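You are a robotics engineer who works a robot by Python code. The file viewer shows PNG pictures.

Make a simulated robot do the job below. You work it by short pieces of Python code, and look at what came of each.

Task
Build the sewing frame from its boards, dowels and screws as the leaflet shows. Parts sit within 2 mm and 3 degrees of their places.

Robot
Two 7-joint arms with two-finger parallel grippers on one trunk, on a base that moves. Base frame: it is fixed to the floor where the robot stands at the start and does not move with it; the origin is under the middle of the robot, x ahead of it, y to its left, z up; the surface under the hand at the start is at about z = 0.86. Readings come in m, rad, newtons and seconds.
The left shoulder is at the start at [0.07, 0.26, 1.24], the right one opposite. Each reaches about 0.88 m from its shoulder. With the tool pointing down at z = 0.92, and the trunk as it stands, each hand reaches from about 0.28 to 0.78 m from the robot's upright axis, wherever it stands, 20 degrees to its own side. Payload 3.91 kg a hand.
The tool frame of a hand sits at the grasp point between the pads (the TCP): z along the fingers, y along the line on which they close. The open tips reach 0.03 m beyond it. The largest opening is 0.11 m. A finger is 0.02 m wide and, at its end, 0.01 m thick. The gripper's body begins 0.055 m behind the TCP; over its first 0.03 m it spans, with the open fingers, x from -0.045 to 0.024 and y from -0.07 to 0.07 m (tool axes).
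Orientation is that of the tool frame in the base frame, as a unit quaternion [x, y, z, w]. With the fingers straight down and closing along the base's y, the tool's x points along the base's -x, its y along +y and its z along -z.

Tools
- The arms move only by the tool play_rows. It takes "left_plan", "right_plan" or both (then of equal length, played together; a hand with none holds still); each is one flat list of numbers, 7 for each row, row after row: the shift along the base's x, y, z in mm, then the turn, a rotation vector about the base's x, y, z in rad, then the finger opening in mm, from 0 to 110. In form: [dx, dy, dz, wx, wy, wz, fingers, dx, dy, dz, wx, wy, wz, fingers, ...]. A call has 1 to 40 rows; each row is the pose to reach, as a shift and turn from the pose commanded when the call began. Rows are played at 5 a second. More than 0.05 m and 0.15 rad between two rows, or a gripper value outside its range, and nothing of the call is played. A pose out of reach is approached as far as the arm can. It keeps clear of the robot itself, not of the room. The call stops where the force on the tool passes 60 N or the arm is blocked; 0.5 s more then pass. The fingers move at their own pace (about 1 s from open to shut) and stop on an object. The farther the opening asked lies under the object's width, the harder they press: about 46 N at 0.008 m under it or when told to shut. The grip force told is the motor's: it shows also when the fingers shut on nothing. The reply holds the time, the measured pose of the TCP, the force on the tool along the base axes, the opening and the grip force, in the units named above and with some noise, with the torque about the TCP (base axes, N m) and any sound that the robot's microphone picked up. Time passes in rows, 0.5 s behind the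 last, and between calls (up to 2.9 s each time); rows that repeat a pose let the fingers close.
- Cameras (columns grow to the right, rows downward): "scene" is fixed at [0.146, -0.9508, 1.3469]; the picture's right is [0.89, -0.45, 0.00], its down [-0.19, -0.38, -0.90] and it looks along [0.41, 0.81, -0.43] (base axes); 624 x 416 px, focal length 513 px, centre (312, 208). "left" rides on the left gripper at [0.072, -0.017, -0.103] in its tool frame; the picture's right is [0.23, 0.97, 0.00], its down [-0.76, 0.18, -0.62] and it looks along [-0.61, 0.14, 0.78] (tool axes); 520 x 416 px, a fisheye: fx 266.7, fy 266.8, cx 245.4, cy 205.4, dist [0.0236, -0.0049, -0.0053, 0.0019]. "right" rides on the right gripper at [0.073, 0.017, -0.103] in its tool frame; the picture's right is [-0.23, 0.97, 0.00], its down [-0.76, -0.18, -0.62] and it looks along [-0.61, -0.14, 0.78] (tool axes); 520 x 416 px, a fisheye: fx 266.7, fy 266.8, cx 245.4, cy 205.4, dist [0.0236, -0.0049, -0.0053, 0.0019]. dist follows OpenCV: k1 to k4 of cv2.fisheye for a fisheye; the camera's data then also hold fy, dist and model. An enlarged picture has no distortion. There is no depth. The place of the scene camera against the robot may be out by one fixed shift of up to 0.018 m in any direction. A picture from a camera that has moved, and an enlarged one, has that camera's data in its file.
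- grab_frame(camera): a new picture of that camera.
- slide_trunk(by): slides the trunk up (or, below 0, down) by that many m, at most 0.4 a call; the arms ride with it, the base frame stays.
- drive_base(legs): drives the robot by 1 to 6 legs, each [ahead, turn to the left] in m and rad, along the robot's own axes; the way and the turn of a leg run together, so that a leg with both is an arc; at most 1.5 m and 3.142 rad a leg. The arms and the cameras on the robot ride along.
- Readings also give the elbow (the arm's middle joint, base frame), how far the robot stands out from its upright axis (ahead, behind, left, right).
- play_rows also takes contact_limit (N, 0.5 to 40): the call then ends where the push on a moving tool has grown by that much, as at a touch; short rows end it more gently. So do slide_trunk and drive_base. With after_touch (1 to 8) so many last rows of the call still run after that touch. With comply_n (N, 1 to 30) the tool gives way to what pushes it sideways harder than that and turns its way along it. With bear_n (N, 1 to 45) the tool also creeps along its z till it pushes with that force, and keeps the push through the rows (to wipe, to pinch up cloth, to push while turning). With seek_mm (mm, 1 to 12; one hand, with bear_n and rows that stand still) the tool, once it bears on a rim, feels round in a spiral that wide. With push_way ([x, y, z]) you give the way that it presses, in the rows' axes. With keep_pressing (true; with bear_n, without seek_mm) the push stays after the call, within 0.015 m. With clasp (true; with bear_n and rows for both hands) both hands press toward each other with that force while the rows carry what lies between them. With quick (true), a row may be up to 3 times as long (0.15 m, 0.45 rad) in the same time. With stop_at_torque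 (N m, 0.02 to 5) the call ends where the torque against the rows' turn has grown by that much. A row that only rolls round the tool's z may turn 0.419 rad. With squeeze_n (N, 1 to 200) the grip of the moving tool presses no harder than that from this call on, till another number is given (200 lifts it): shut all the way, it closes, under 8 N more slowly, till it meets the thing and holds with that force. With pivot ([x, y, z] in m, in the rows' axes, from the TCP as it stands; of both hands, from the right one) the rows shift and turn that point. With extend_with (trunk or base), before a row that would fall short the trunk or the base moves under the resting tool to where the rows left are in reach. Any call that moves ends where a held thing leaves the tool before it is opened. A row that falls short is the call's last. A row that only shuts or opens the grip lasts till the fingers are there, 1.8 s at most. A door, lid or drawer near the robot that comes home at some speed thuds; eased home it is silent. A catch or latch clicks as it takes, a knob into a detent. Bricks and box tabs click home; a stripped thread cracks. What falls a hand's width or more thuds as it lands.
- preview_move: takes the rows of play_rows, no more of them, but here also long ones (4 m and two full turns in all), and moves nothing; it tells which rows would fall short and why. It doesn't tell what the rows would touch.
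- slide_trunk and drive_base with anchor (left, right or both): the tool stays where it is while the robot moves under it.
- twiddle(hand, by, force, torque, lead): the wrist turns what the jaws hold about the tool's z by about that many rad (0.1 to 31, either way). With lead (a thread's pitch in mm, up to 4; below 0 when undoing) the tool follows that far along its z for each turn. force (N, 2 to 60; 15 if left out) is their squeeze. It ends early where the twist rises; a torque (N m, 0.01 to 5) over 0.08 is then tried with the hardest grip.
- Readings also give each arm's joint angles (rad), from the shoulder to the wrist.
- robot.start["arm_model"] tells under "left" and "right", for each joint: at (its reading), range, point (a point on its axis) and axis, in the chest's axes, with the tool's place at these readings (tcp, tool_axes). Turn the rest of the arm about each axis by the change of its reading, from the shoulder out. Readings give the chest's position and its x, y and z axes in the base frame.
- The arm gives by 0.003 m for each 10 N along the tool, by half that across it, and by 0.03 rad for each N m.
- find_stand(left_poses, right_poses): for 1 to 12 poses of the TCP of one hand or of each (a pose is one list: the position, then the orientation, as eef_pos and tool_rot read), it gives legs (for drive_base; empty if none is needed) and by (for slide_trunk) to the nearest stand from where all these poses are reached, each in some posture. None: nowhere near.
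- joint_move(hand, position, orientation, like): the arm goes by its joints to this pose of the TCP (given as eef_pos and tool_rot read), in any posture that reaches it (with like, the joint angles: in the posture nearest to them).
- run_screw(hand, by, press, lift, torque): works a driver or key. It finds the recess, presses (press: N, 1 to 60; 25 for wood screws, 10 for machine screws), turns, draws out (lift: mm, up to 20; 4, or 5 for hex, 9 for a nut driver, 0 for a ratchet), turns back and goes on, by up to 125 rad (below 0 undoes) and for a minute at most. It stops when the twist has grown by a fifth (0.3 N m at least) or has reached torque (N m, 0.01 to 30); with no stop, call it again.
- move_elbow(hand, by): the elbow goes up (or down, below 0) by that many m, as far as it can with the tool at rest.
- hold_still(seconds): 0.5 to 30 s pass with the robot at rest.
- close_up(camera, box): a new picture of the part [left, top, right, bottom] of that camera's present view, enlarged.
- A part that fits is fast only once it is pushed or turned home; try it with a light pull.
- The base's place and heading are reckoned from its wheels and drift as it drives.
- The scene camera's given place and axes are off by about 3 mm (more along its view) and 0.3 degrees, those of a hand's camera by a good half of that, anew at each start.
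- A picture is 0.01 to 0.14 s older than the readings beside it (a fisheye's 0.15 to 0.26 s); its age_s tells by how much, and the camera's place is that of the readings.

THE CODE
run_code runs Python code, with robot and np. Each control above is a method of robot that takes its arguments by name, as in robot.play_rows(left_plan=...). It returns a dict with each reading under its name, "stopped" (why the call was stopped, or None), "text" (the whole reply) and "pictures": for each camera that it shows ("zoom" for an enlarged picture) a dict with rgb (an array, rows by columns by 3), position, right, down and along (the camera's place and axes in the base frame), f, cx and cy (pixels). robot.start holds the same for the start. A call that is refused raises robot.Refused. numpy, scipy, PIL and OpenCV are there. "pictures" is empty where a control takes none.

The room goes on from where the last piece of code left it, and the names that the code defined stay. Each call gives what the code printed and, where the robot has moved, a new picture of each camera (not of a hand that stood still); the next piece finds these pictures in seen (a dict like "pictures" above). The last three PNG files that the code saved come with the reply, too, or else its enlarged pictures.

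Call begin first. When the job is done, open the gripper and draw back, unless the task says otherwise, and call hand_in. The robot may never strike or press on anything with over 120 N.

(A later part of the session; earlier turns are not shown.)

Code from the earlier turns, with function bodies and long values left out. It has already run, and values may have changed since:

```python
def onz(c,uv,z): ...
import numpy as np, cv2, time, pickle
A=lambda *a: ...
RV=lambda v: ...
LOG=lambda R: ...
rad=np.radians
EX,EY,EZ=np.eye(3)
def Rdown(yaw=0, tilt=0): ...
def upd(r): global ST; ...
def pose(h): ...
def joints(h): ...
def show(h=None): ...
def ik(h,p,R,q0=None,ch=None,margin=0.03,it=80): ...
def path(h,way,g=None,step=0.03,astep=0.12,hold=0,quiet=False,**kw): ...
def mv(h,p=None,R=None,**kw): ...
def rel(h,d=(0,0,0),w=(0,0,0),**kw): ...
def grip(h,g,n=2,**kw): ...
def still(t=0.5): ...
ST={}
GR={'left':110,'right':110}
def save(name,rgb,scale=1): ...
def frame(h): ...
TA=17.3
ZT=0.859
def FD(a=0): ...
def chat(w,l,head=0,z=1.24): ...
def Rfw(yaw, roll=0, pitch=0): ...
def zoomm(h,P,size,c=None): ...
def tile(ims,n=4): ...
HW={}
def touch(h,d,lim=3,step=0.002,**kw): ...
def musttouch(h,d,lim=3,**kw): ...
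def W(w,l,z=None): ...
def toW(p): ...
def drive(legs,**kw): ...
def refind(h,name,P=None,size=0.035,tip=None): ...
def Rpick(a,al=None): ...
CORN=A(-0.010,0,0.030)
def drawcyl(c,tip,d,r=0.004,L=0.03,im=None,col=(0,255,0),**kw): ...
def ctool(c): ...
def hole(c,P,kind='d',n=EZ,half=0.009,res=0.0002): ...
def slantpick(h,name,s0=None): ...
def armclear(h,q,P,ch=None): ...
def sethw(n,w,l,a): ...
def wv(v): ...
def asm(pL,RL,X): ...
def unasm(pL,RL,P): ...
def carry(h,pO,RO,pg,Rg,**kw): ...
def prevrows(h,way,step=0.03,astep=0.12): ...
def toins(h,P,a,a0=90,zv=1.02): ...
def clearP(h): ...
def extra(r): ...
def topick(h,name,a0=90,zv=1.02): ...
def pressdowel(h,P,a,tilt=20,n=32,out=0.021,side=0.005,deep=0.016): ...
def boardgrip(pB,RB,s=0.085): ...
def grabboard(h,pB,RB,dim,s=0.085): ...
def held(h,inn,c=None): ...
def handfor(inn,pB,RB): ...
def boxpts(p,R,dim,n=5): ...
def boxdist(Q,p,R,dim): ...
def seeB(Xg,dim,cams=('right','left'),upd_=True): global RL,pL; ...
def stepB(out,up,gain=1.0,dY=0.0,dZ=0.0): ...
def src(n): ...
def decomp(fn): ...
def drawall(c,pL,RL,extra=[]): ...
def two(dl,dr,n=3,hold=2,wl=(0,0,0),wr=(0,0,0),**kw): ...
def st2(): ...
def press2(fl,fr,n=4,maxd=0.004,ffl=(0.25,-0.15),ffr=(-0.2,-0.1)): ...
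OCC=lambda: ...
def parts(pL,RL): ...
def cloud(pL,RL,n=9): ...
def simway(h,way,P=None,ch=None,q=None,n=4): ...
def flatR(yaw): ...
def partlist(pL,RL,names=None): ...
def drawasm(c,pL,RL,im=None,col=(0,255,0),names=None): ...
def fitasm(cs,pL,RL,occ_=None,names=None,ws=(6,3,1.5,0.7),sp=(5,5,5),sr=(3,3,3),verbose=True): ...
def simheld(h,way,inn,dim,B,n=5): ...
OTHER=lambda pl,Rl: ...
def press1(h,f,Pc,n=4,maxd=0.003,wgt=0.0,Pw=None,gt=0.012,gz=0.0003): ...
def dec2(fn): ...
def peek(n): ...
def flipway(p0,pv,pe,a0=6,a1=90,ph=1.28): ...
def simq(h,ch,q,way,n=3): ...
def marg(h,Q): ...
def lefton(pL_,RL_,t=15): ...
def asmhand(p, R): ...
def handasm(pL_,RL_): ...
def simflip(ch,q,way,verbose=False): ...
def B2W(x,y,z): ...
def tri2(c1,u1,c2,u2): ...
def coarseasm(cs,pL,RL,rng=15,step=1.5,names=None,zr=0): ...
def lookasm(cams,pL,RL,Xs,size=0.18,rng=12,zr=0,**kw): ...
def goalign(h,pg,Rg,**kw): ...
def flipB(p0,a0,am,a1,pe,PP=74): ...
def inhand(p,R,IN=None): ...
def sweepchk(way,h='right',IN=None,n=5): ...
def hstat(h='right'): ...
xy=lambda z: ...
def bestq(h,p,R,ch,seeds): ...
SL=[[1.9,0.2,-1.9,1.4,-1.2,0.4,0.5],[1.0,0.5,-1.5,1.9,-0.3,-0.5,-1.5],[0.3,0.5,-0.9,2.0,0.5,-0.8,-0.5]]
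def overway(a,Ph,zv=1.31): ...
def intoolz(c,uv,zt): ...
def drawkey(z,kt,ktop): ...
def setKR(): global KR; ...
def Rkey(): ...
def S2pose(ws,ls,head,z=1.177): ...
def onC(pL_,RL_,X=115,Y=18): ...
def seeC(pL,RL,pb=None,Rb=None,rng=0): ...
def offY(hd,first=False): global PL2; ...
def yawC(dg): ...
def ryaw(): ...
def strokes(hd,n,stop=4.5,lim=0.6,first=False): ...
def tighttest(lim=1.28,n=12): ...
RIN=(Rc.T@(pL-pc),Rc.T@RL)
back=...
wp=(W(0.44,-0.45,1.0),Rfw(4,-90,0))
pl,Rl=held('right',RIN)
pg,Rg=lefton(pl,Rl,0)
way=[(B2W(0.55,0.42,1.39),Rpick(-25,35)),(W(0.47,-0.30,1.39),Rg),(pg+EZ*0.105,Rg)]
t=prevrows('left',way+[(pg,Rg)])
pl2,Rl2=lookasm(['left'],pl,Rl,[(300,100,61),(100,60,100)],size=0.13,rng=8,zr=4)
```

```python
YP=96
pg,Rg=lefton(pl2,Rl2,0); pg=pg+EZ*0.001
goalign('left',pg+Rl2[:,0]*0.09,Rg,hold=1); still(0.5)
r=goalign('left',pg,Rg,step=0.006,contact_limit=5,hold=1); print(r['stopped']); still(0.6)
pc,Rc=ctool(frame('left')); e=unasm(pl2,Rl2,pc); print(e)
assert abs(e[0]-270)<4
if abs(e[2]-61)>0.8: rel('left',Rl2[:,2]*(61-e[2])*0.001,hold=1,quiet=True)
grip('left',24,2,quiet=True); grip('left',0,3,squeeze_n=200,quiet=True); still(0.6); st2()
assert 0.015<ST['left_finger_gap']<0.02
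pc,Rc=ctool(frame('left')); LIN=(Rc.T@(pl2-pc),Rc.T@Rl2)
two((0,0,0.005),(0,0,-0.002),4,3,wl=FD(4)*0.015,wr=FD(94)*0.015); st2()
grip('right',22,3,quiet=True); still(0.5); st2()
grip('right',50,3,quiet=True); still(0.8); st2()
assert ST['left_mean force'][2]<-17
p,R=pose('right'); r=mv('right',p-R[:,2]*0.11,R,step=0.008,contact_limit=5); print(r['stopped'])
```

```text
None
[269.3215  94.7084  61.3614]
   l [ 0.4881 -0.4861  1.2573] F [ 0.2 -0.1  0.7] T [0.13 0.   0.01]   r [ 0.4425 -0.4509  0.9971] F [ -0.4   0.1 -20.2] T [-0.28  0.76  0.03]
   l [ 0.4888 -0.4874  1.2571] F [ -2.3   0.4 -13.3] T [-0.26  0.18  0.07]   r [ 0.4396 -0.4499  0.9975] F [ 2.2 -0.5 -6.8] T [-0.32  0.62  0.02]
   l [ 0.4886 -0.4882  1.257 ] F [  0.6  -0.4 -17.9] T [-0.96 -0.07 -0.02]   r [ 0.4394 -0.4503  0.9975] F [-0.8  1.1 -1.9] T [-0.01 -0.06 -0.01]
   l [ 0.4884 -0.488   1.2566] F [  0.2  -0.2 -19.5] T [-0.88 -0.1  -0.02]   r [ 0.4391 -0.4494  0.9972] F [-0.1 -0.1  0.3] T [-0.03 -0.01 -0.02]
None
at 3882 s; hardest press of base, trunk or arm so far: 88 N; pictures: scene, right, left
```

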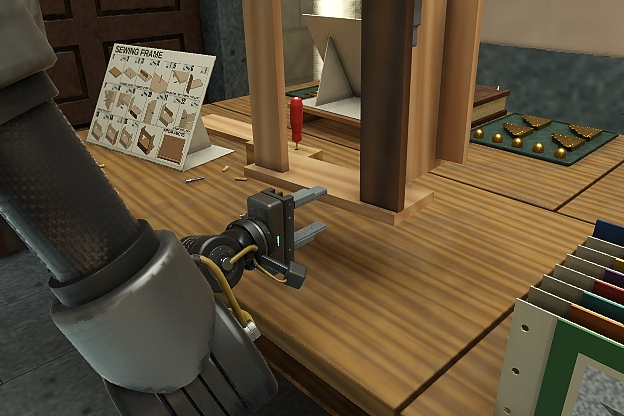

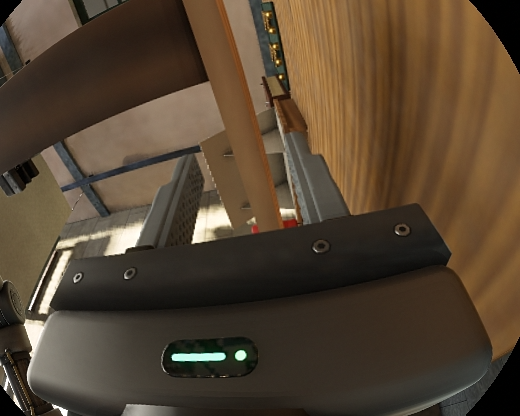

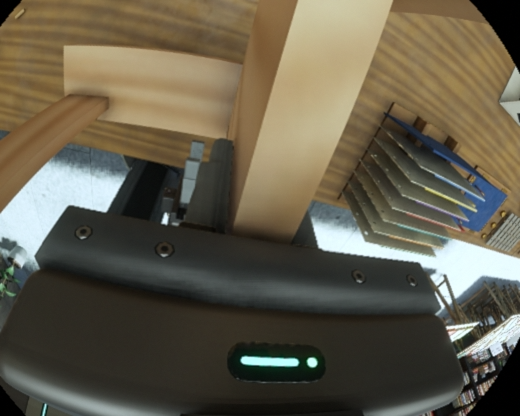

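```python
p,R=pose('right'); mv('right',p-R[:,2]*0.04,R,quiet=True)
pl,Rl=held('left',LIN)
pg_=W(0.445,-0.42,ZT+0.009+0.012); Rg_=flatR(0)
print(prevrows('left',[lefton(pg_,Rg_,0)]))
pl,Rl=carry('left',pl,Rl,pg_+EZ*0.03,Rg_,step=0.01,astep=0.03,hold=2)
pl,Rl=carry('left',pl,Rl,pg_,Rg_,step=0.005,astep=0.03,hold=2); print(toW(pl),wv(Rl[:,0]))
r=touch('left',(0,0,-0.03),5,step=0.001); print(r['stopped'])
for i in range(5):
    still(0.5); Fz=ST['left_mean force'][2]; print(Fz,ST['left_wrist_torque'])
    if Fz>-4: break
    rel('left',(0,0,Fz*0.00025),step=0.001,hold=1)
pL,RL=held('left',LIN)
grip('left',24,3,quiet=True); grip('left',50,2,quiet=True); still(0.6); st2()
r=rel('left',(0,0,0.11),step=0.01,contact_limit=5); print(r['stopped']); still(0.6)
pL,RL=lookasm(['left'],pL,RL,[(300,100,61),(100,60,150)],size=0.15,rng=4)
```

```text
every row is in reach
[ 0.4444 -0.4203  0.8802] [ 0.0058 -0.0005  1.    ]
stopped in row 24 (left hand): the force on the tool changed by as much as was asked; the commanded pose now lies on the row's line, as far along as the tool got
0.64 [-0.77, -0.28, -0.02]
   l [ 0.4842 -0.5217  1.126 ] F [-0.1  0.2 -0.3] T [-0.01 -0.02 -0.01]   r [ 0.2879 -0.4583  1.0008] F [-0.  0.  0.] T [ 0.04 -0.02 -0.04]
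None
  coarse [1.5 3.2 0. ]
  asm shift [ 0.7  0.2 -1.9] turn [-0.1  -0.11 -0.18] C:120/528 D:167/472 F:108/130 L:296/542 P:423/596 | L [ 0.4451 -0.4193  0.8663] X [0.003 0.002 1.   ] Y [ 1.    -0.003 -0.003]
at 3903 s; hardest press of base, trunk or arm so far: 88 N; pictures: scene, right, left, a.png
```

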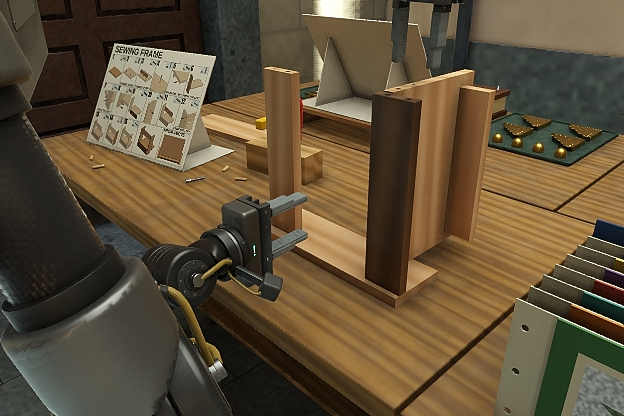

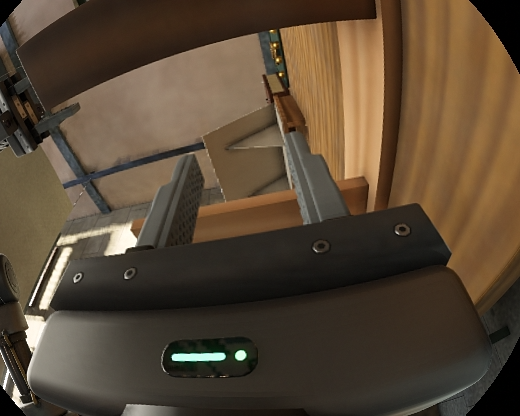

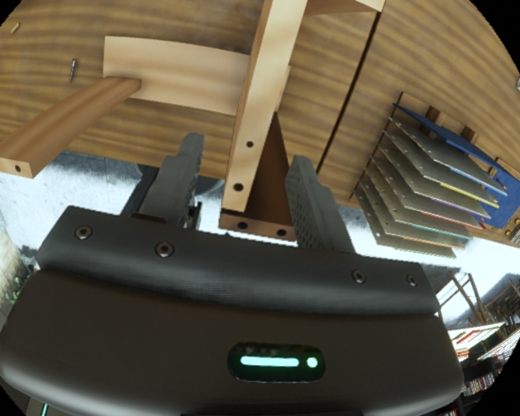

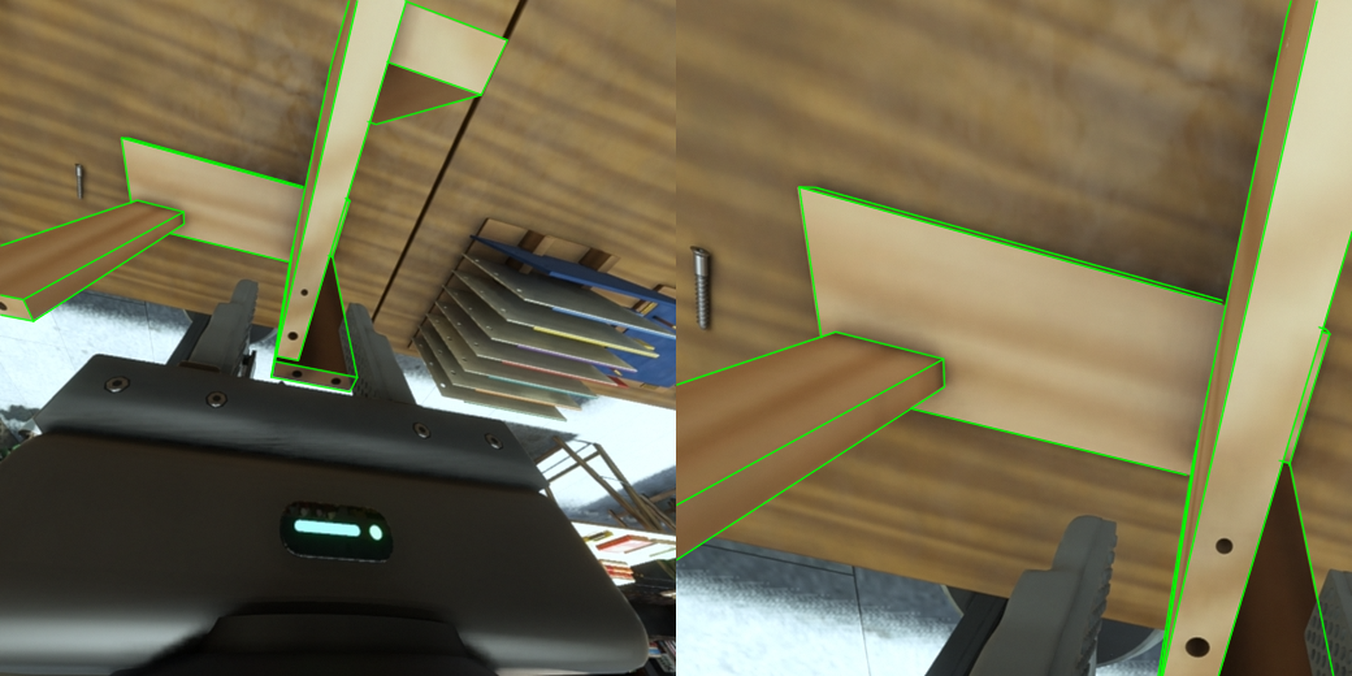

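```python
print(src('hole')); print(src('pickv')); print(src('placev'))
HN={'D1':((318,17.7,16),'d'),'D2':((318,17.7,50),'d'),'P':((318,54.5,61),'d'),'C':((318,29.4,267.5),'d'),'Ps':((318,90.5,61),'p'),'Cs':((318,29.0,302),'p')}
mv('left',asm(pL,RL,(420,20,150)),None,hold=1); still(0.6)
pL,RL=lookasm(['left'],pL,RL,[(300,70,50),(300,30,280),(18,56,165)],size=0.10,rng=0)
c=frame('left'); HM={}
for k,(X,kind) in HN.items():
    z=zoomm('left',asm(pL,RL,X),0.015,c)
    try:
        f=hole(z,asm(pL,RL,X),kind,half=0.007); HM[k]=f['p']; print(k,unasm(pL,RL,f['p']).round(2),round(f['r']*2000,2),round(f['score'],2))
    except Exception as ex: print(k,ex)
```

```text
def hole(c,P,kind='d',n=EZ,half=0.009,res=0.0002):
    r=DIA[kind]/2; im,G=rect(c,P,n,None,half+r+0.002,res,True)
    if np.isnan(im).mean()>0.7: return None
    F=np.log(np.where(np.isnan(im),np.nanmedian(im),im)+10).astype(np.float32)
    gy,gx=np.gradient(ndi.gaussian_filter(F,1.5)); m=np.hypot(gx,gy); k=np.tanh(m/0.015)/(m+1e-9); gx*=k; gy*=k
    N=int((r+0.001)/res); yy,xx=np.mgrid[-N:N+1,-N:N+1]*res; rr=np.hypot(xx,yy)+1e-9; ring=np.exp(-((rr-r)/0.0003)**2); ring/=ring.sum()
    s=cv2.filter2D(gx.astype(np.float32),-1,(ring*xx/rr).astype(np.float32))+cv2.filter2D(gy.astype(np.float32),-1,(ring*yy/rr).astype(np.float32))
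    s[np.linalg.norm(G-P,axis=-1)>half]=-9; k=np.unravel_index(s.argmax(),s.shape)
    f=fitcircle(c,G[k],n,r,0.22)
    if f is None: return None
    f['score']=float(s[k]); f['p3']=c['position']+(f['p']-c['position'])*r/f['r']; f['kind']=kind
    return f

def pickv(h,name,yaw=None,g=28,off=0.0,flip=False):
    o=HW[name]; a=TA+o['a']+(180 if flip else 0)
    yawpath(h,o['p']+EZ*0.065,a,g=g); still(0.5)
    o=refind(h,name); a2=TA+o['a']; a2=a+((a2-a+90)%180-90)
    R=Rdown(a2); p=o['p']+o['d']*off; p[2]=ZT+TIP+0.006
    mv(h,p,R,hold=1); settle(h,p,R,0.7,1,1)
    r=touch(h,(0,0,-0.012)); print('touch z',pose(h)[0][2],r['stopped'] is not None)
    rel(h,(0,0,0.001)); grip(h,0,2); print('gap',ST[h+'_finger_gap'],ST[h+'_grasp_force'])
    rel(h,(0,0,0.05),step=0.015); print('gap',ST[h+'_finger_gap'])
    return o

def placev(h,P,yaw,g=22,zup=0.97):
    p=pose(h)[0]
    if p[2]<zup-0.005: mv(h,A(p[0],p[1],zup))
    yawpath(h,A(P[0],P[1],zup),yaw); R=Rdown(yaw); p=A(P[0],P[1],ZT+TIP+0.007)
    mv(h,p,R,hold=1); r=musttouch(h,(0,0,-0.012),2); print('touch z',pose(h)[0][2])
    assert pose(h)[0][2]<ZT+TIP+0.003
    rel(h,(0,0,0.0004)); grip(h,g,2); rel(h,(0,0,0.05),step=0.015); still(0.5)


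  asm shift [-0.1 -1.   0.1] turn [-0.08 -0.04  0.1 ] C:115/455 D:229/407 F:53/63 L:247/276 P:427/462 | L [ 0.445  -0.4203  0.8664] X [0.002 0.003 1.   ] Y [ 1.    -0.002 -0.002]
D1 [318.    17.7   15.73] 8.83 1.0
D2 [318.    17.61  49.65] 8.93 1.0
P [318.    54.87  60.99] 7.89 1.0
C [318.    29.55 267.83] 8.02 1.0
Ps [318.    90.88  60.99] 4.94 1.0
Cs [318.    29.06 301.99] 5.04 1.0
at 3906 s; hardest press of base, trunk or arm so far: 88 N; pictures: scene, left, a.png
```

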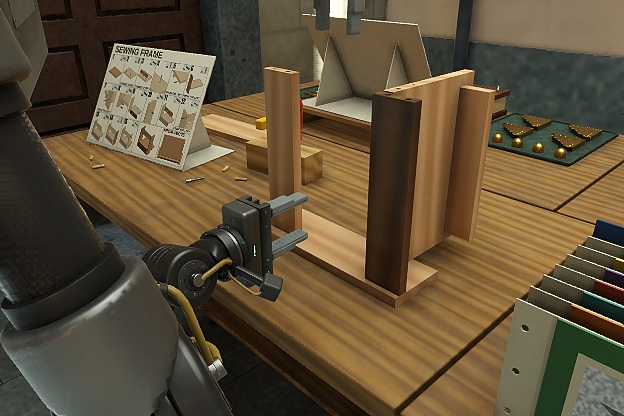

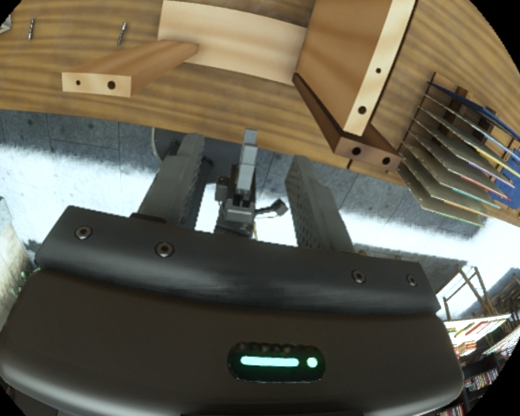

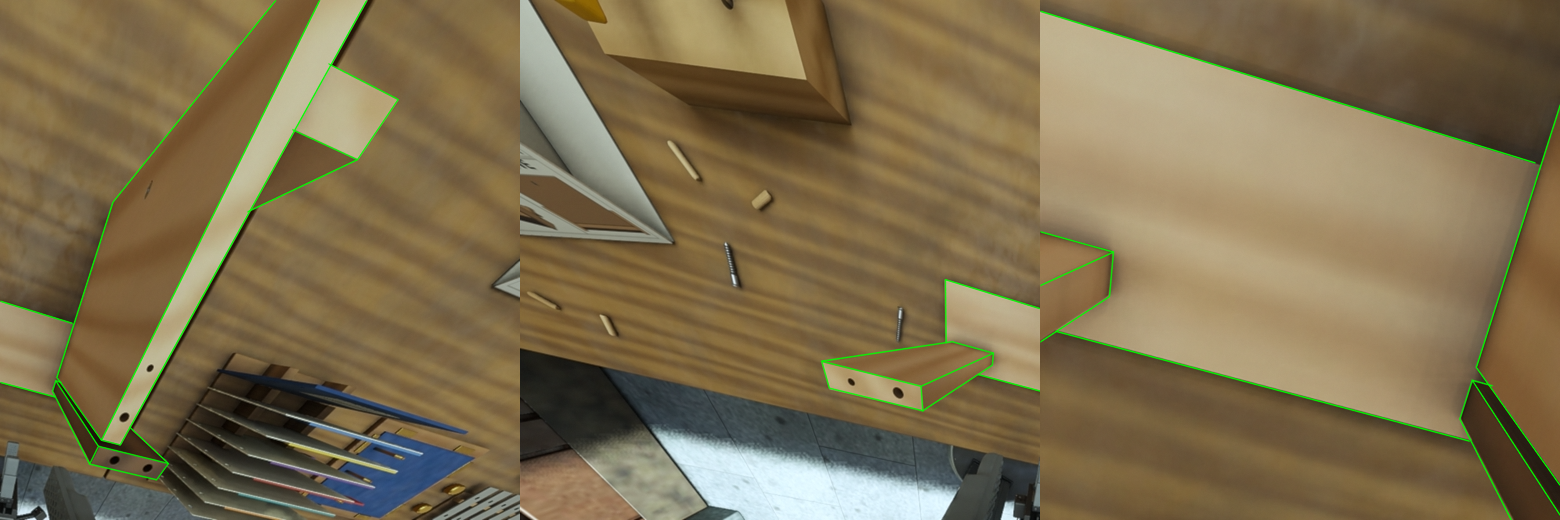

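```python
wp=(B2W(0.34,-0.12,1.02),Rfw(5,-90,0)); t=prevrows('right',[wp]); print(t); simway('right',[wp])
if t.startswith('every'): mv('right',*wp)
way=[(W(0.45,-0.15,1.31),Rpick(-10,15)),(W(0.46,0.02,1.24),Rpick(-10,25))]
t=prevrows('left',way); print(t); assert t.startswith('every')
path('left',way,g=60,hold=1); still(0.6); show('left')
c=frame('left'); cs=frame('scene'); z=zoomm('left',W(0.42,0.2,0.92),0.28,c); zs=zoomm('scene',W(0.45,0.25,0.97),0.25,cs)
save('a.png',tile([z['rgb'],zs['rgb']],2),1.5)
```

```text
every row is in reach
   [ 0.177 -0.541  1.02 ] q [ 0.25  0.63 -1.85  2.04  1.31 -0.03 -1.36] err 0.000 clear 9
every row is in reach
left p [0.4244 0.1721 1.2393] z [ 0.419  0.056 -0.906] x [0.899 0.116 0.423] F [0.0, -0.4, 0.1] T [0.0, 0.01, -0.02] gap 0.0599 gf 0.0 q [ 2.78  1.48 -2.53  2.35 -1.46 -0.14 -0.55]
at 3913 s; hardest press of base, trunk or arm so far: 88 N; pictures: scene, right, left, a.png
```

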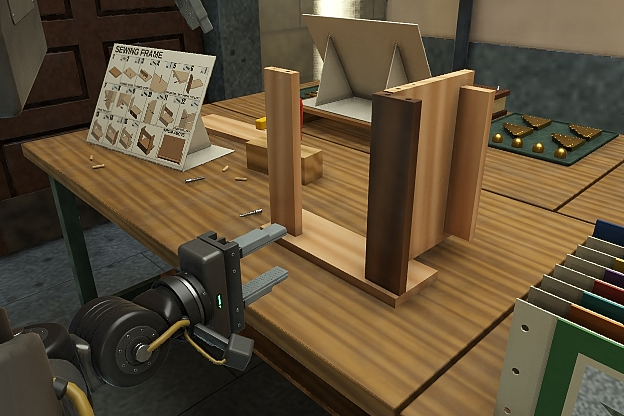

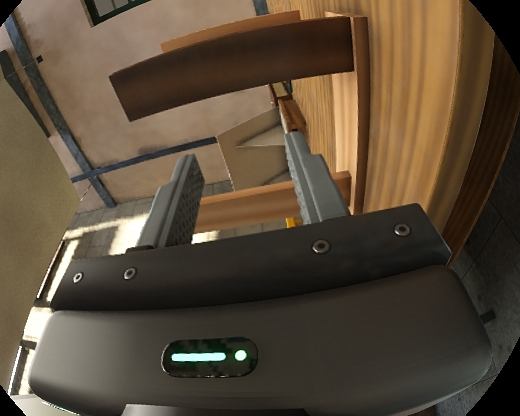

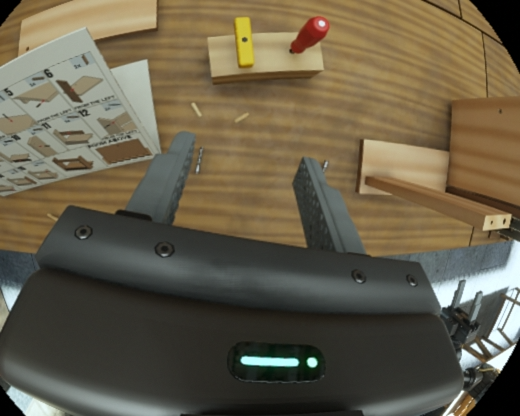

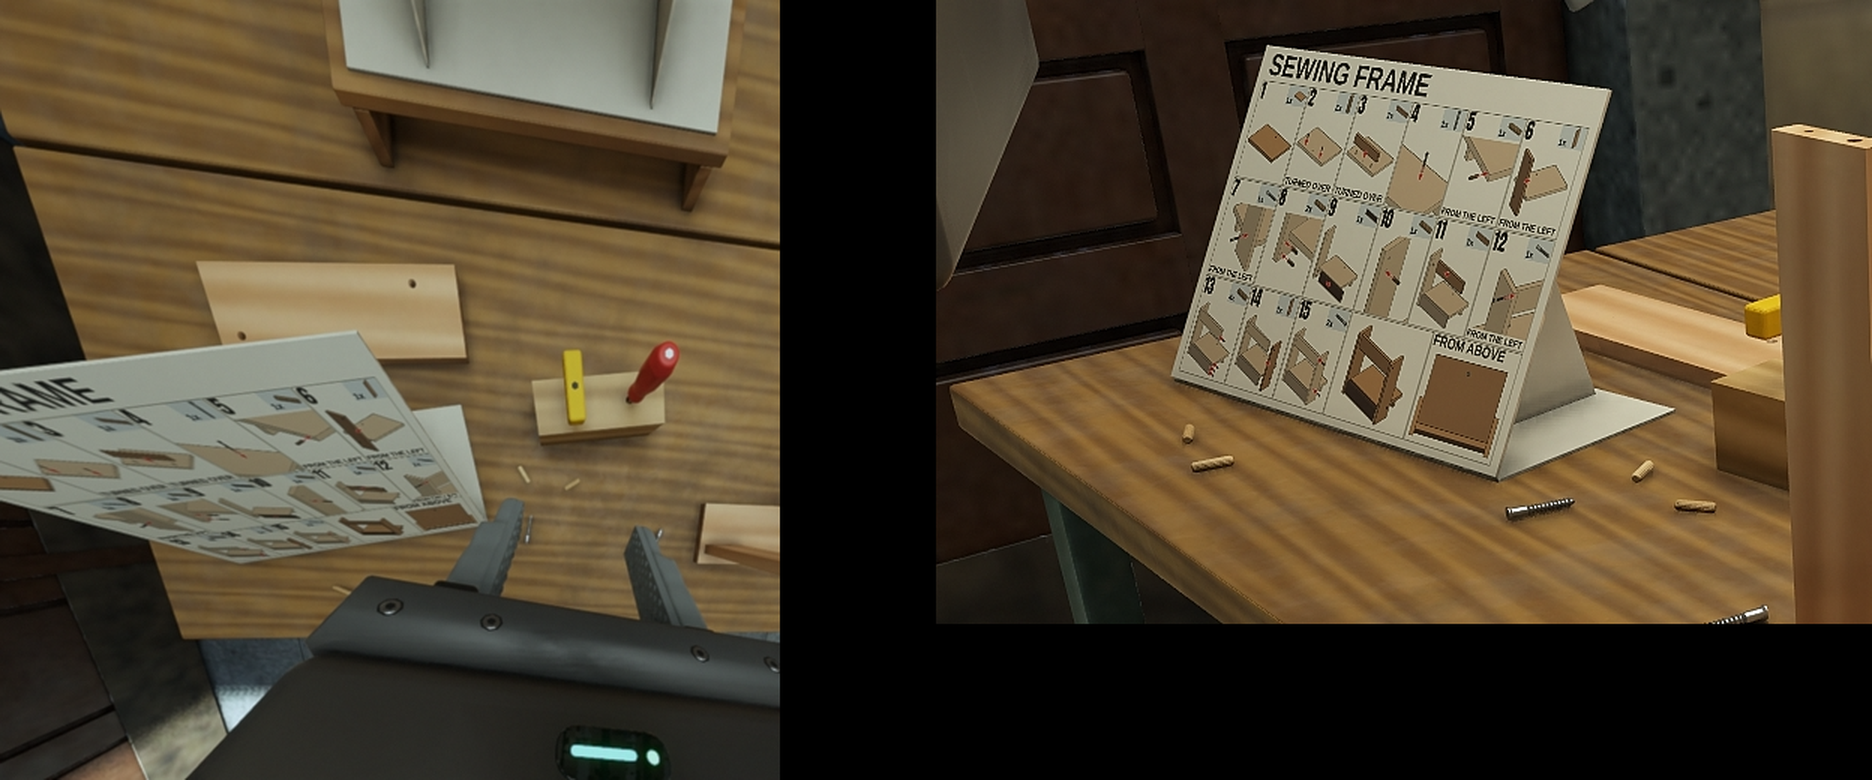

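```python
L_=lambda u,v:(u/1.5,v/1.5); S_=lambda u,v:((u-936)/1.5,v/1.5)
TR,e=tri2(z,L_(357,332),zs,S_(1611,90)); BR=onz(z,L_(486,518),ZT); BL=onz(z,L_(246,563),ZT); KR_=onz(z,L_(461,405),ZT)
print('TR',toW(TR),e,'BR',toW(BR),toW(onz(zs,S_(1498,479),ZT)),'BL',toW(BL),toW(onz(zs,S_(1172,380),ZT)),'back',toW(KR_))
print('R',[toW(onz(z,L_(*u),ZT+0.018)).round(3) for u in[(197,262),(455,265),(467,360)]])
print('table left',[toW(onz(z,L_(*u),ZT)).round(3) for u in[(183,638),(17,147),(780,245)]])
print('dowels',[toW(onz(zs,S_(*u),ZT+0.004)).round(3) for u in[(1187,441),(1190,427),(1193,467),(1233,461),(1637,479),(1650,464),(1677,505),(1714,507)]], toW(onz(z,L_(342,591),ZT+0.004)))
for n in('d5','d6','s5','s2'):
    try: refind('left',n,size=0.045)
    except Exception as ex: print(n,ex)
```

```text
TR [0.5996 0.168  1.1241] 0.0022042727286368954 BR [0.463  0.1442 0.859 ] [0.4563 0.1513 0.859 ] BL [0.3754 0.551  0.859 ] [0.3827 0.5657 0.859 ] back [0.6416 0.1753 0.859 ]
R [array([0.783, 0.495, 0.877]), array([0.812, 0.166, 0.877]), array([0.697, 0.157, 0.877])]
table left [array([0.236, 0.686, 0.859]), array([0.889, 0.679, 0.859]), array([ 0.897, -0.327,  0.859])]
dowels [array([0.322, 0.391, 0.863]), array([0.338, 0.422, 0.863]), array([0.301, 0.331, 0.863]), array([0.328, 0.321, 0.863]), array([0.524, 0.068, 0.863]), array([0.549, 0.086, 0.863]), array([0.514, 0.005, 0.863]), array([ 0.53 , -0.017,  0.863])] [0.3266 0.403  0.863 ]
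d5 [ 0.5265 -0.0082  0.863 ] 124.0 0.33
d6 [0.5393 0.0757 0.863 ] 33.0 0.49
s5 [0.4452 0.0695 0.863 ] -9.5 0.23
s2 [ 0.4295 -0.1703  0.863 ] -151.0 0.18
at 3913 s; hardest press of base, trunk or arm so far: 88 N; pictures: 4234_zoom.png, 4236_zoom.png, 4238_zoom.png
```

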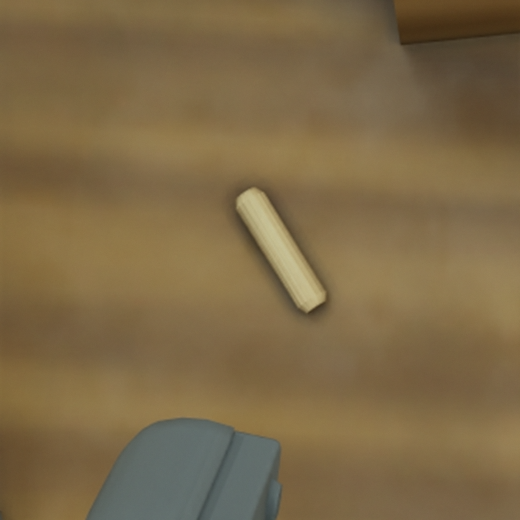

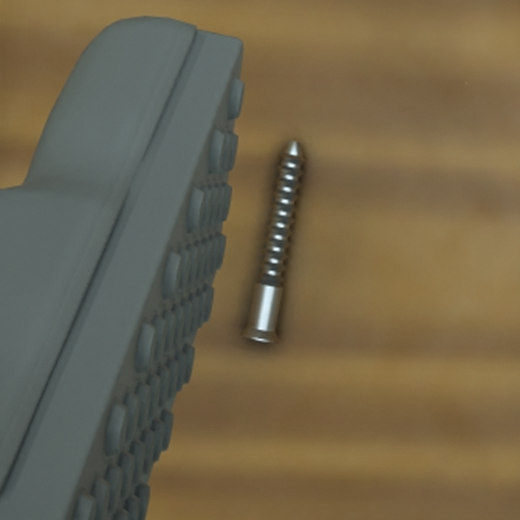

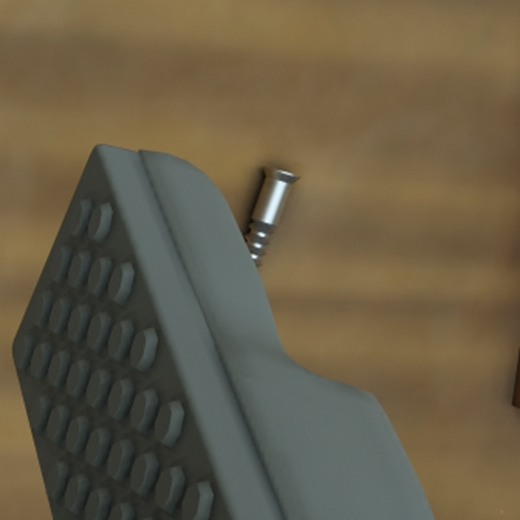

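```python
code='''
def obstacles():
    br,bl=A([0.463,0.144,ZT]),A([0.378,0.557,ZT]); up=A([0.137,0.026,0.266]); bk=A([0.179,0.034,0]); Q=[]
    for s in np.linspace(0,1,15):
        b=br+(bl-br)*s
        for t in np.linspace(0,1,12): Q.append(b+up*t)
        for t in np.linspace(0,1,5): Q.append(b+bk*t)
        if 0.12<s<0.88:
            for t in np.linspace(0,1,7): Q.append(b+up*0.75*(1-t)+bk*t)
    for w in np.linspace(0.585,0.675,4):
        for l in np.linspace(-0.155,0.05,8): Q.append(A([w,l,0.929]))
    for z in np.linspace(0.95,1.053,6):
        for dw,dl in((0.014,0),(-0.014,0),(0,0.014),(0,-0.014)): Q.append(A([0.635+dw,-0.095+dl,z]))
    for w in np.linspace(0.59,0.667,4):
        for z in(0.975,0.995): Q+=[A([w,-0.007,z]),A([w,0.013,z])]
    return np.array([W(*q) for q in Q])
def handB(h,p,R,g):
    s=1 if h=='right' else -1; g=g/2000
    return [(p+R@A(0,k*(g+0.008),-0.0125),R,(0.022,0.018,0.085)) for k in(1,-1)]+[(p+R@A(-0.01,0,-0.09),R,(0.072,0.145,0.07)),(p+R@A(0,0,-0.16),R,(0.085,0.085,0.09)),(p+R@A(0.07,s*0.017,-0.118),R,(0.06,0.04,0.05))]
def simway(h,way,P=None,ch=None,q=None,n=4,g=None):
    q=joints(h) if q is None else q; p0,R0=pose(h) if ch is None else way[0]; g=GR[h] if g is None else g
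    for p1,R1 in way:
        m=9;mh=9;em=0
        for i in range(1,n+1):
            pp,RR=p0+(p1-p0)*i/n,RV(LOG(R1@R0.T)*i/n)@R0
            q,e=ik(h,pp,RR,q,ch); em=max(em,e)
            if P is not None: m=min(m,min(armclear(h,q,P,ch))); mh=min([mh]+[boxdist(P,*b) for b in handB(h,pp,RR,g)])
        print('  ',toW(p1).round(3),'q',q.round(2),'err %.3f'%em,'arm %.3f hand %.3f'%(m,mh)); p0,R0=p1,R1
    return q
def world(): return np.vstack([obstacles(),cloud(pL,RL,13)])
def hoverpose(name,a):
    o=HW[name]; R=Rpick(a); L=0.03 if name[0]=='d' else 0.05
    return o['p']-FD(a)*(0.03+L/2)+EZ*0.042-R@CORN,o['p']-FD(a)*(L/2-0.008)-EZ*0.004-R@CORN,R
'''
open('lib37.py','w').write(code); exec(code)
sethw('s2',0.428,-0.175,166); sethw('d9',0.312,0.322,-20); sethw('d10',0.327,0.403,62); sethw('d5',0.5265,-0.0082,-56)
for n,a in(('d5',-56),('d6',33)):
    ph,pk,Rp=hoverpose(n,a); way=[(A([ph[0],ph[1],1.12]),Rp),(ph,Rp),(pk,Rp)]
    print(n,prevrows('left',way)[:300]); simway('left',way,world(),g=20)
```

```text
d5 every row is in reach
   [0.492 0.043 1.12 ] q [ 2.72  2.11 -2.47  1.83 -1.18  0.11 -2.24] err 0.000 arm 0.139 hand 0.080
   [0.492 0.043 0.932] q [ 2.94  2.51 -2.54  1.4  -1.24 -0.11 -2.9 ] err 0.017 arm 0.070 hand 0.007
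   [0.513 0.011 0.886] q [ 2.94  2.54 -2.54  1.35 -1.22 -0.1  -2.97] err 0.063 arm 0.067 hand 0.000
d6 left hand would fall short: row 7, 8, 9, 10 (row 7: joint 3, 5 at its end (1 is at the shoulder); short by 0.007 m and 0.052 rad; another posture of the arm reaches the last pose; with extend_with the robot looks for a place from which the rows are in reach)
   [0.488 0.042 1.12 ] q [ 1.9   1.02 -2.54  2.26 -1.44 -0.98  0.76] err 0.018 arm 0.194 hand 0.119
   [0.488 0.042 0.932] q [ 1.33  0.76 -2.54  1.79 -1.05 -1.17  0.74] err 0.010 arm 0.125 hand 0.060
   [0.519 0.063 0.886] q [ 1.24  0.8  -2.54  1.58 -0.6  -1.09  0.29] err 0.000 arm 0.107 hand 0.049
at 3913 s; hardest press of base, trunk or arm so far: 88 N; pictures: scene
```

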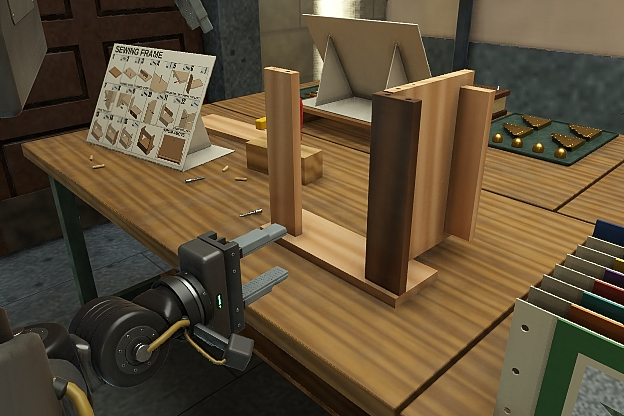

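```python
Wd=world()
def hclear(h,p,R,g): return round(min(boxdist(Wd,*b) for b in handB(h,p,R,g)),3)
for n in('d5','d6','d9','d10'):
    o=HW[n]; p=o['p'].copy(); p[2]=ZT+0.031
    print(n,'vertical',[(a,hclear('left',p,Rdown(TA+a),28)) for a in(o['a'],o['a']-180)],'slant',[(a,hclear('left',*hoverpose(n,a)[1:],20),hclear('left',hoverpose(n,a)[0],Rpick(a),20)) for a in(o['a'],o['a']-180)])
print('d5 steeper',[(al,hclear('left',HW['d5']['p']-FD(-56)*0.007-Rpick(-56,al)@CORN,Rpick(-56,al),20)) for al in(45,40,35,30)])
for b in [(-0.094,-0.303,-22,1.40),(-0.094,-0.303,-5,1.40),(-0.094,-0.303,12,1.40)]:
    ch=chat(*b); print(b)
    for n,a in(('d6',33),('d9',-20),('d10',62),('d10',-118)):
        print('  ',n,a,bestq('left',*hoverpose(n,a)[1:],ch,SL))
    print('   d10 v',bestq('left',HW['d10']['p']+EZ*0.03,Rdown(TA-118),ch,SL))
    print('   D1',bestq('left',asm(pL,RL,(360,17.7,16)),Rdown(TA-75,40),ch,SL[:1]))
```

```text
d5 vertical [(-56, np.float64(0.0)), (-236, np.float64(0.0))] slant [(-56, np.float64(0.0), np.float64(0.007)), (-236, np.float64(0.0), np.float64(0.0))]
d6 vertical [(np.float64(33.0), np.float64(0.0)), (np.float64(-147.0), np.float64(0.006))] slant [(np.float64(33.0), np.float64(0.049), np.float64(0.06)), (np.float64(-147.0), np.float64(0.007), np.float64(0.022))]
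d9 vertical [(-20, np.float64(0.071)), (-200, np.float64(0.064))] slant [(-20, np.float64(0.095), np.float64(0.139)), (-200, np.float64(0.0), np.float64(0.0))]
d10 vertical [(62, np.float64(0.036)), (-118, np.float64(0.05))] slant [(62, np.float64(0.058), np.float64(0.1)), (-118, np.float64(0.0), np.float64(0.0))]
d5 steeper [(45, np.float64(0.009)), (40, np.float64(0.01)), (35, np.float64(0.022)), (30, np.float64(0.025))]
(-0.094, -0.303, -22, 1.4)
   d6 33 (0.89, array([-0. ,  0.8, -0.6,  1.6,  0.6, -1.1, -1.9]))
   d9 -20 (0.4, array([-0.7,  1.2, -0.9,  0.9,  1.1,  0.4, -1.4]))
   d10 62 (1.02, array([-0.1,  1.4, -1.3,  1.5,  0. , -0.9, -0.2]))
   d10 -118 None
   d10 v (0.66, array([ 0.4,  1.5, -1.8,  1. , -0.2,  0.5, -0.2]))
   D1 (0.52, array([ 1.7,  0.2, -1.6,  1.8, -0.9, -0.3,  2.1]))
(-0.094, -0.303, -5, 1.4)
   d6 33 (0.91, array([ 0.4,  0.6, -0.9,  1.4,  0.5, -1.1, -2. ]))
   d9 -20 (0.88, array([-0.2,  1.3, -0.9,  1.2,  0.5,  0.4, -1.8]))
   d10 62 (1.03, array([ 0.5,  1.3, -1.5,  1.5, -0.1, -1. , -0.6]))
   d10 -118 None
   d10 v (0.51, array([ 1.1,  1.2, -2.1,  0.8, -0.7,  0.4, -0.5]))
   D1 (0.15, array([ 1.6, -0.1, -1.6,  1.4, -0.9, -0.2,  1.9]))
(-0.094, -0.303, 12, 1.4)
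   d6 33 (0.66, array([ 0.9,  0.4, -1.5,  1.1, -0.1, -1. , -1.3]))
   d9 -20 (0.83, array([ 0.6,  1.1, -1.4,  1.1,  0. ,  0.4, -2. ]))
   d10 62 (1.0, array([ 0.5,  0.9, -1.1,  1.3, -0. , -1. , -1.3]))
   d10 -118 None
   d10 v (0.08, array([ 1.2,  0.6, -2.5,  0.4, -0.6,  0.8, -0.3]))
   D1 None
at 3913 s; hardest press of base, trunk or arm so far: 88 N; pictures: none, as the robot has not moved
```

```python
drive([(0,rad(5))],anchor='both')
wp=(W(0.54,-0.08,1.24),Rpick(-25,60)); t=prevrows('left',[wp]); print(t); simway('left',[wp],Wd); assert t.startswith('every')
mv('left',*wp,g=20)
r=upd(robot.move_elbow(hand='left',by=-0.25)); print(extra(r)); show('left'); print(toW(A(ST['left_elbow'])))
ALPHA=36
ph,pk,Rp=hoverpose('d5',-56); way=[(A([ph[0],ph[1],1.12]),Rp),(ph,Rp),(pk,Rp)]
print(prevrows('left',way)[:300]); simway('left',way,Wd,g=20)
```

```text
drive  (array([-0.0885, -0.2999]), -17.03, 1.4124)
every row is in reach
   [ 0.54 -0.08  1.24] q [ 2.16  1.32 -2.45  2.27 -0.28 -0.67 -1.24] err 0.000 arm 0.219 hand 0.159
left hand out of reach, approached as far as the arm can: row 1
left p [0.5298 0.0995 1.2399] z [ 0.861 -0.117 -0.496] x [ 0.491 -0.066  0.868] F [0.4, 0.0, 0.5] T [0.01, 0.03, 0.01] gap 0.0199 gf 0.1 q [ 0.43  0.92  0.05  2.26 -1.36 -0.7  -1.3 ]
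[0.2568 0.1821 1.2175]
every row is in reach
   [0.496 0.037 1.12 ] q [ 0.13  1.12  0.17  1.81 -1.41 -0.08 -2.09] err 0.000 arm 0.143 hand 0.086
   [0.496 0.037 0.935] q [ 0.05  0.87  0.02  1.41 -1.11 -0.18 -2.6 ] err 0.000 arm 0.060 hand 0.014
   [0.517 0.006 0.889] q [ 0.17  0.77 -0.1   1.24 -1.04 -0.22 -2.73] err 0.000 arm 0.050 hand 0.015
at 3920 s; hardest press of base, trunk or arm so far: 88 N; pictures: scene, left
```

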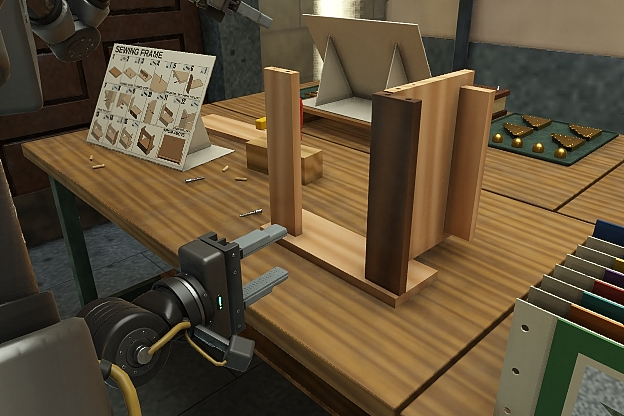

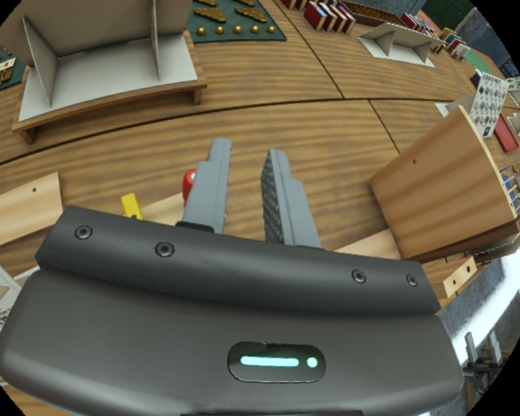

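```python
ALPHA=30
o=HW['d5']; Rp=Rpick(-56); ph=o['p']-FD(-56)*0.022+EZ*0.04-Rp@CORN
way=[(A([ph[0],ph[1],1.14])+FD(-56)*0.02,Rp),(ph+EZ*0.06,Rp),(ph,Rp)]
t=prevrows('left',way+[hoverpose('d5',-56)[1:]]); print(t[:300]); simway('left',way,Wd,g=20); assert t.startswith('every')
mv('left',*way[0]); r=path('left',way[1:],step=0.005,contact_limit=4,hold=1); print(r['stopped']); still(0.6)
z=zoomm('left',o['p'],0.045); o2=refind('left','d5',tip=-56)
save('a.png',tile([drawcyl(z,o2['p']+o2['d']*0.015,o2['d'],0.004,0.03),zoomm('scene',o['p']+EZ*0.08,0.16)['rgb']],2),1.2); show('left')
```

```text
every row is in reach
   [ 0.522 -0.001  1.14 ] q [ 0.58  1.16 -0.3   1.79 -1.44 -0.12 -1.91] err 0.000 arm 0.160 hand 0.101
   [0.511 0.015 0.994] q [ 0.26  1.07 -0.32  1.59 -1.1  -0.18 -2.24] err 0.000 arm 0.091 hand 0.043
   [0.511 0.015 0.934] q [ 0.24  0.99 -0.38  1.44 -1.   -0.18 -2.4 ] err 0.000 arm 0.068 hand 0.031
None
d5 [ 0.5252 -0.009   0.863 ] -56.5 0.36
left p [0.4727 0.1834 0.9363] z [ 0.389 -0.309 -0.868] x [ 0.68  -0.539  0.497] F [-0.2, -1.1, 0.6] T [-0.01, 0.01, 0.03] gap 0.0199 gf 0.0 q [ 0.36  1.09 -0.68  1.48 -0.83 -0.1  -2.28]
at 3933 s; hardest press of base, trunk or arm so far: 88 N; pictures: scene, left, a.png
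```

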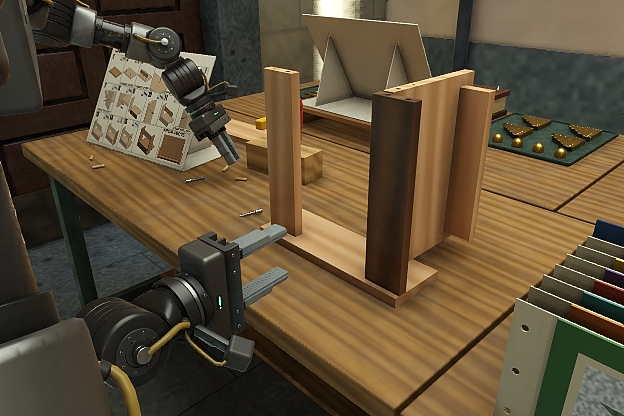

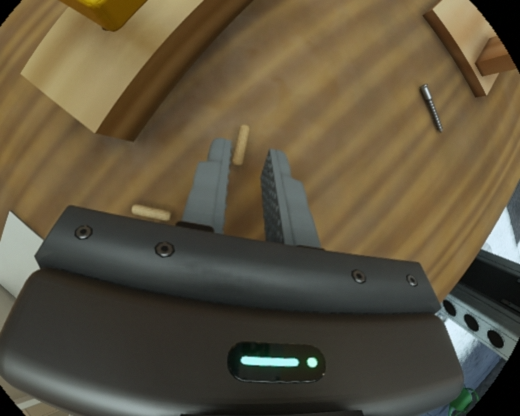

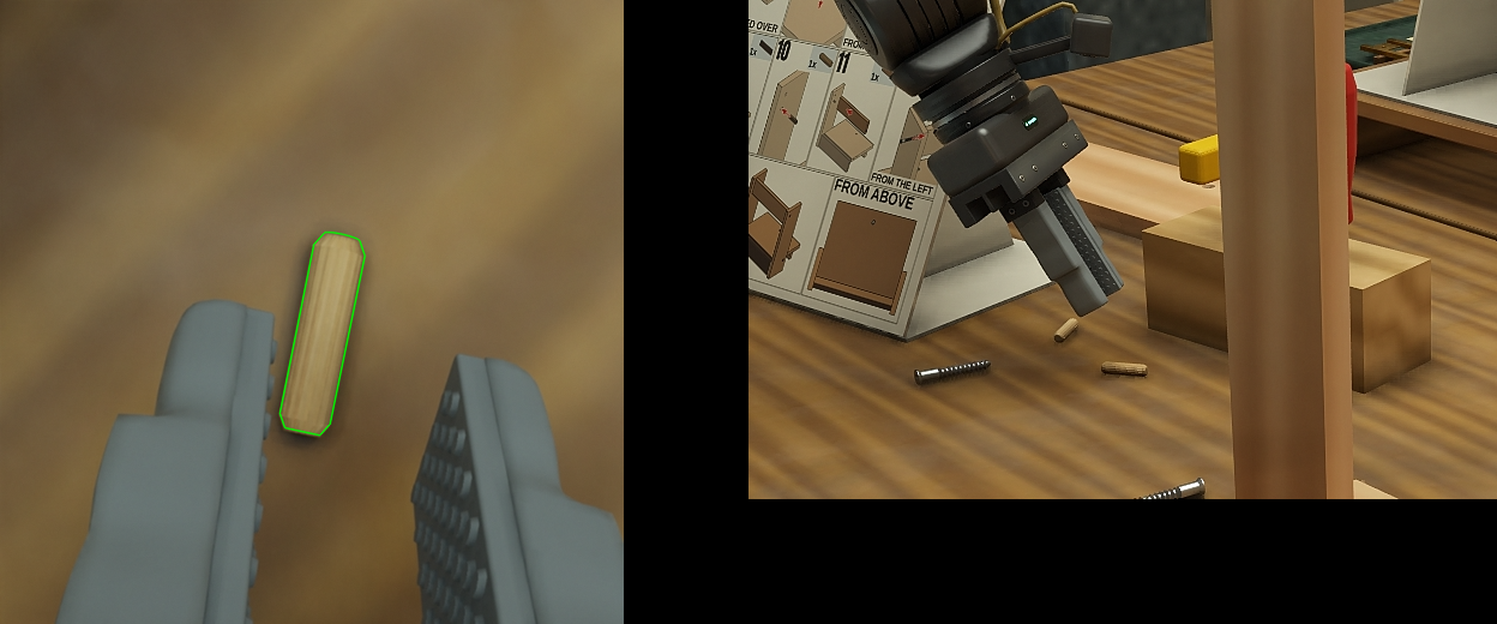

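```python
im=slantpick('left','d5',s0=0.011)
Rp=Rpick(-35); cp=W(0.49,-0.08,ZT)
simway('left',[(cp+EZ*0.04-Rp@CORN,Rp),(cp-Rp@CORN,Rp)],Wd)
mv('left',cp+EZ*0.04-Rp@CORN,Rp,step=0.015); mv('left',cp+EZ*0.007-Rp@CORN,Rp,step=0.006,hold=1)
musttouch('left',(0,0,-0.014),2,step=0.001); p,R=pose('left'); print((p+R@CORN)[2]); assert (p+R@CORN)[2]<ZT+0.0035
grip('left',20,2); rel('left',(0,0,0.04),step=0.01)
ALPHA=50; m=toW(cp+FD(-35)*0.004); sethw('d5',m[0],m[1],-35)
ph,pk,Rp=hoverpose('d5',-35); t=prevrows('left',[(ph,Rp),(pk,Rp)]); print(t); simway('left',[(ph,Rp),(pk,Rp)],Wd)
mv('left',ph,Rp,hold=1); still(0.6)
z=zoomm('left',HW['d5']['p'],0.045); o2=refind('left','d5',tip=-35)
save('a.png',drawcyl(z,o2['p']+o2['d']*0.015,o2['d'],0.004,0.03),1.2); show('left')
```

```text
off along 0.6 side 1.4
  corner z 0.8600 s 10.3
  gap 0.0062
   [ 0.485 -0.076  0.93 ] q [ 0.3   0.96 -0.68  1.77 -0.75 -0.59 -1.83] err 0.000 arm 0.093 hand 0.035
   [ 0.485 -0.076  0.89 ] q [ 0.27  0.91 -0.7   1.66 -0.63 -0.56 -1.95] err 0.000 arm 0.114 hand 0.067
0.8604096564989667
every row is in reach
   [ 0.443 -0.047  0.932] q [-0.13  1.07 -0.63  1.87 -0.01 -0.35 -2.19] err 0.000 arm 0.135 hand 0.075
   [ 0.474 -0.069  0.886] q [-0.    0.92 -0.67  1.66 -0.06 -0.29 -2.26] err 0.000 arm 0.148 hand 0.089
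d5 [ 0.4958 -0.0853  0.863 ] -35.5 0.49
left p [0.429  0.1017 0.9318] z [ 0.727 -0.233 -0.645] x [ 0.615 -0.197  0.764] F [0.1, -0.3, -1.0] T [-0.04, 0.0, 0.0] gap 0.0202 gf 0.0 q [-0.12  1.07 -0.63  1.87 -0.02 -0.35 -2.19]
at 3950 s; hardest press of base, trunk or arm so far: 88 N; pictures: scene, left, a.png
```

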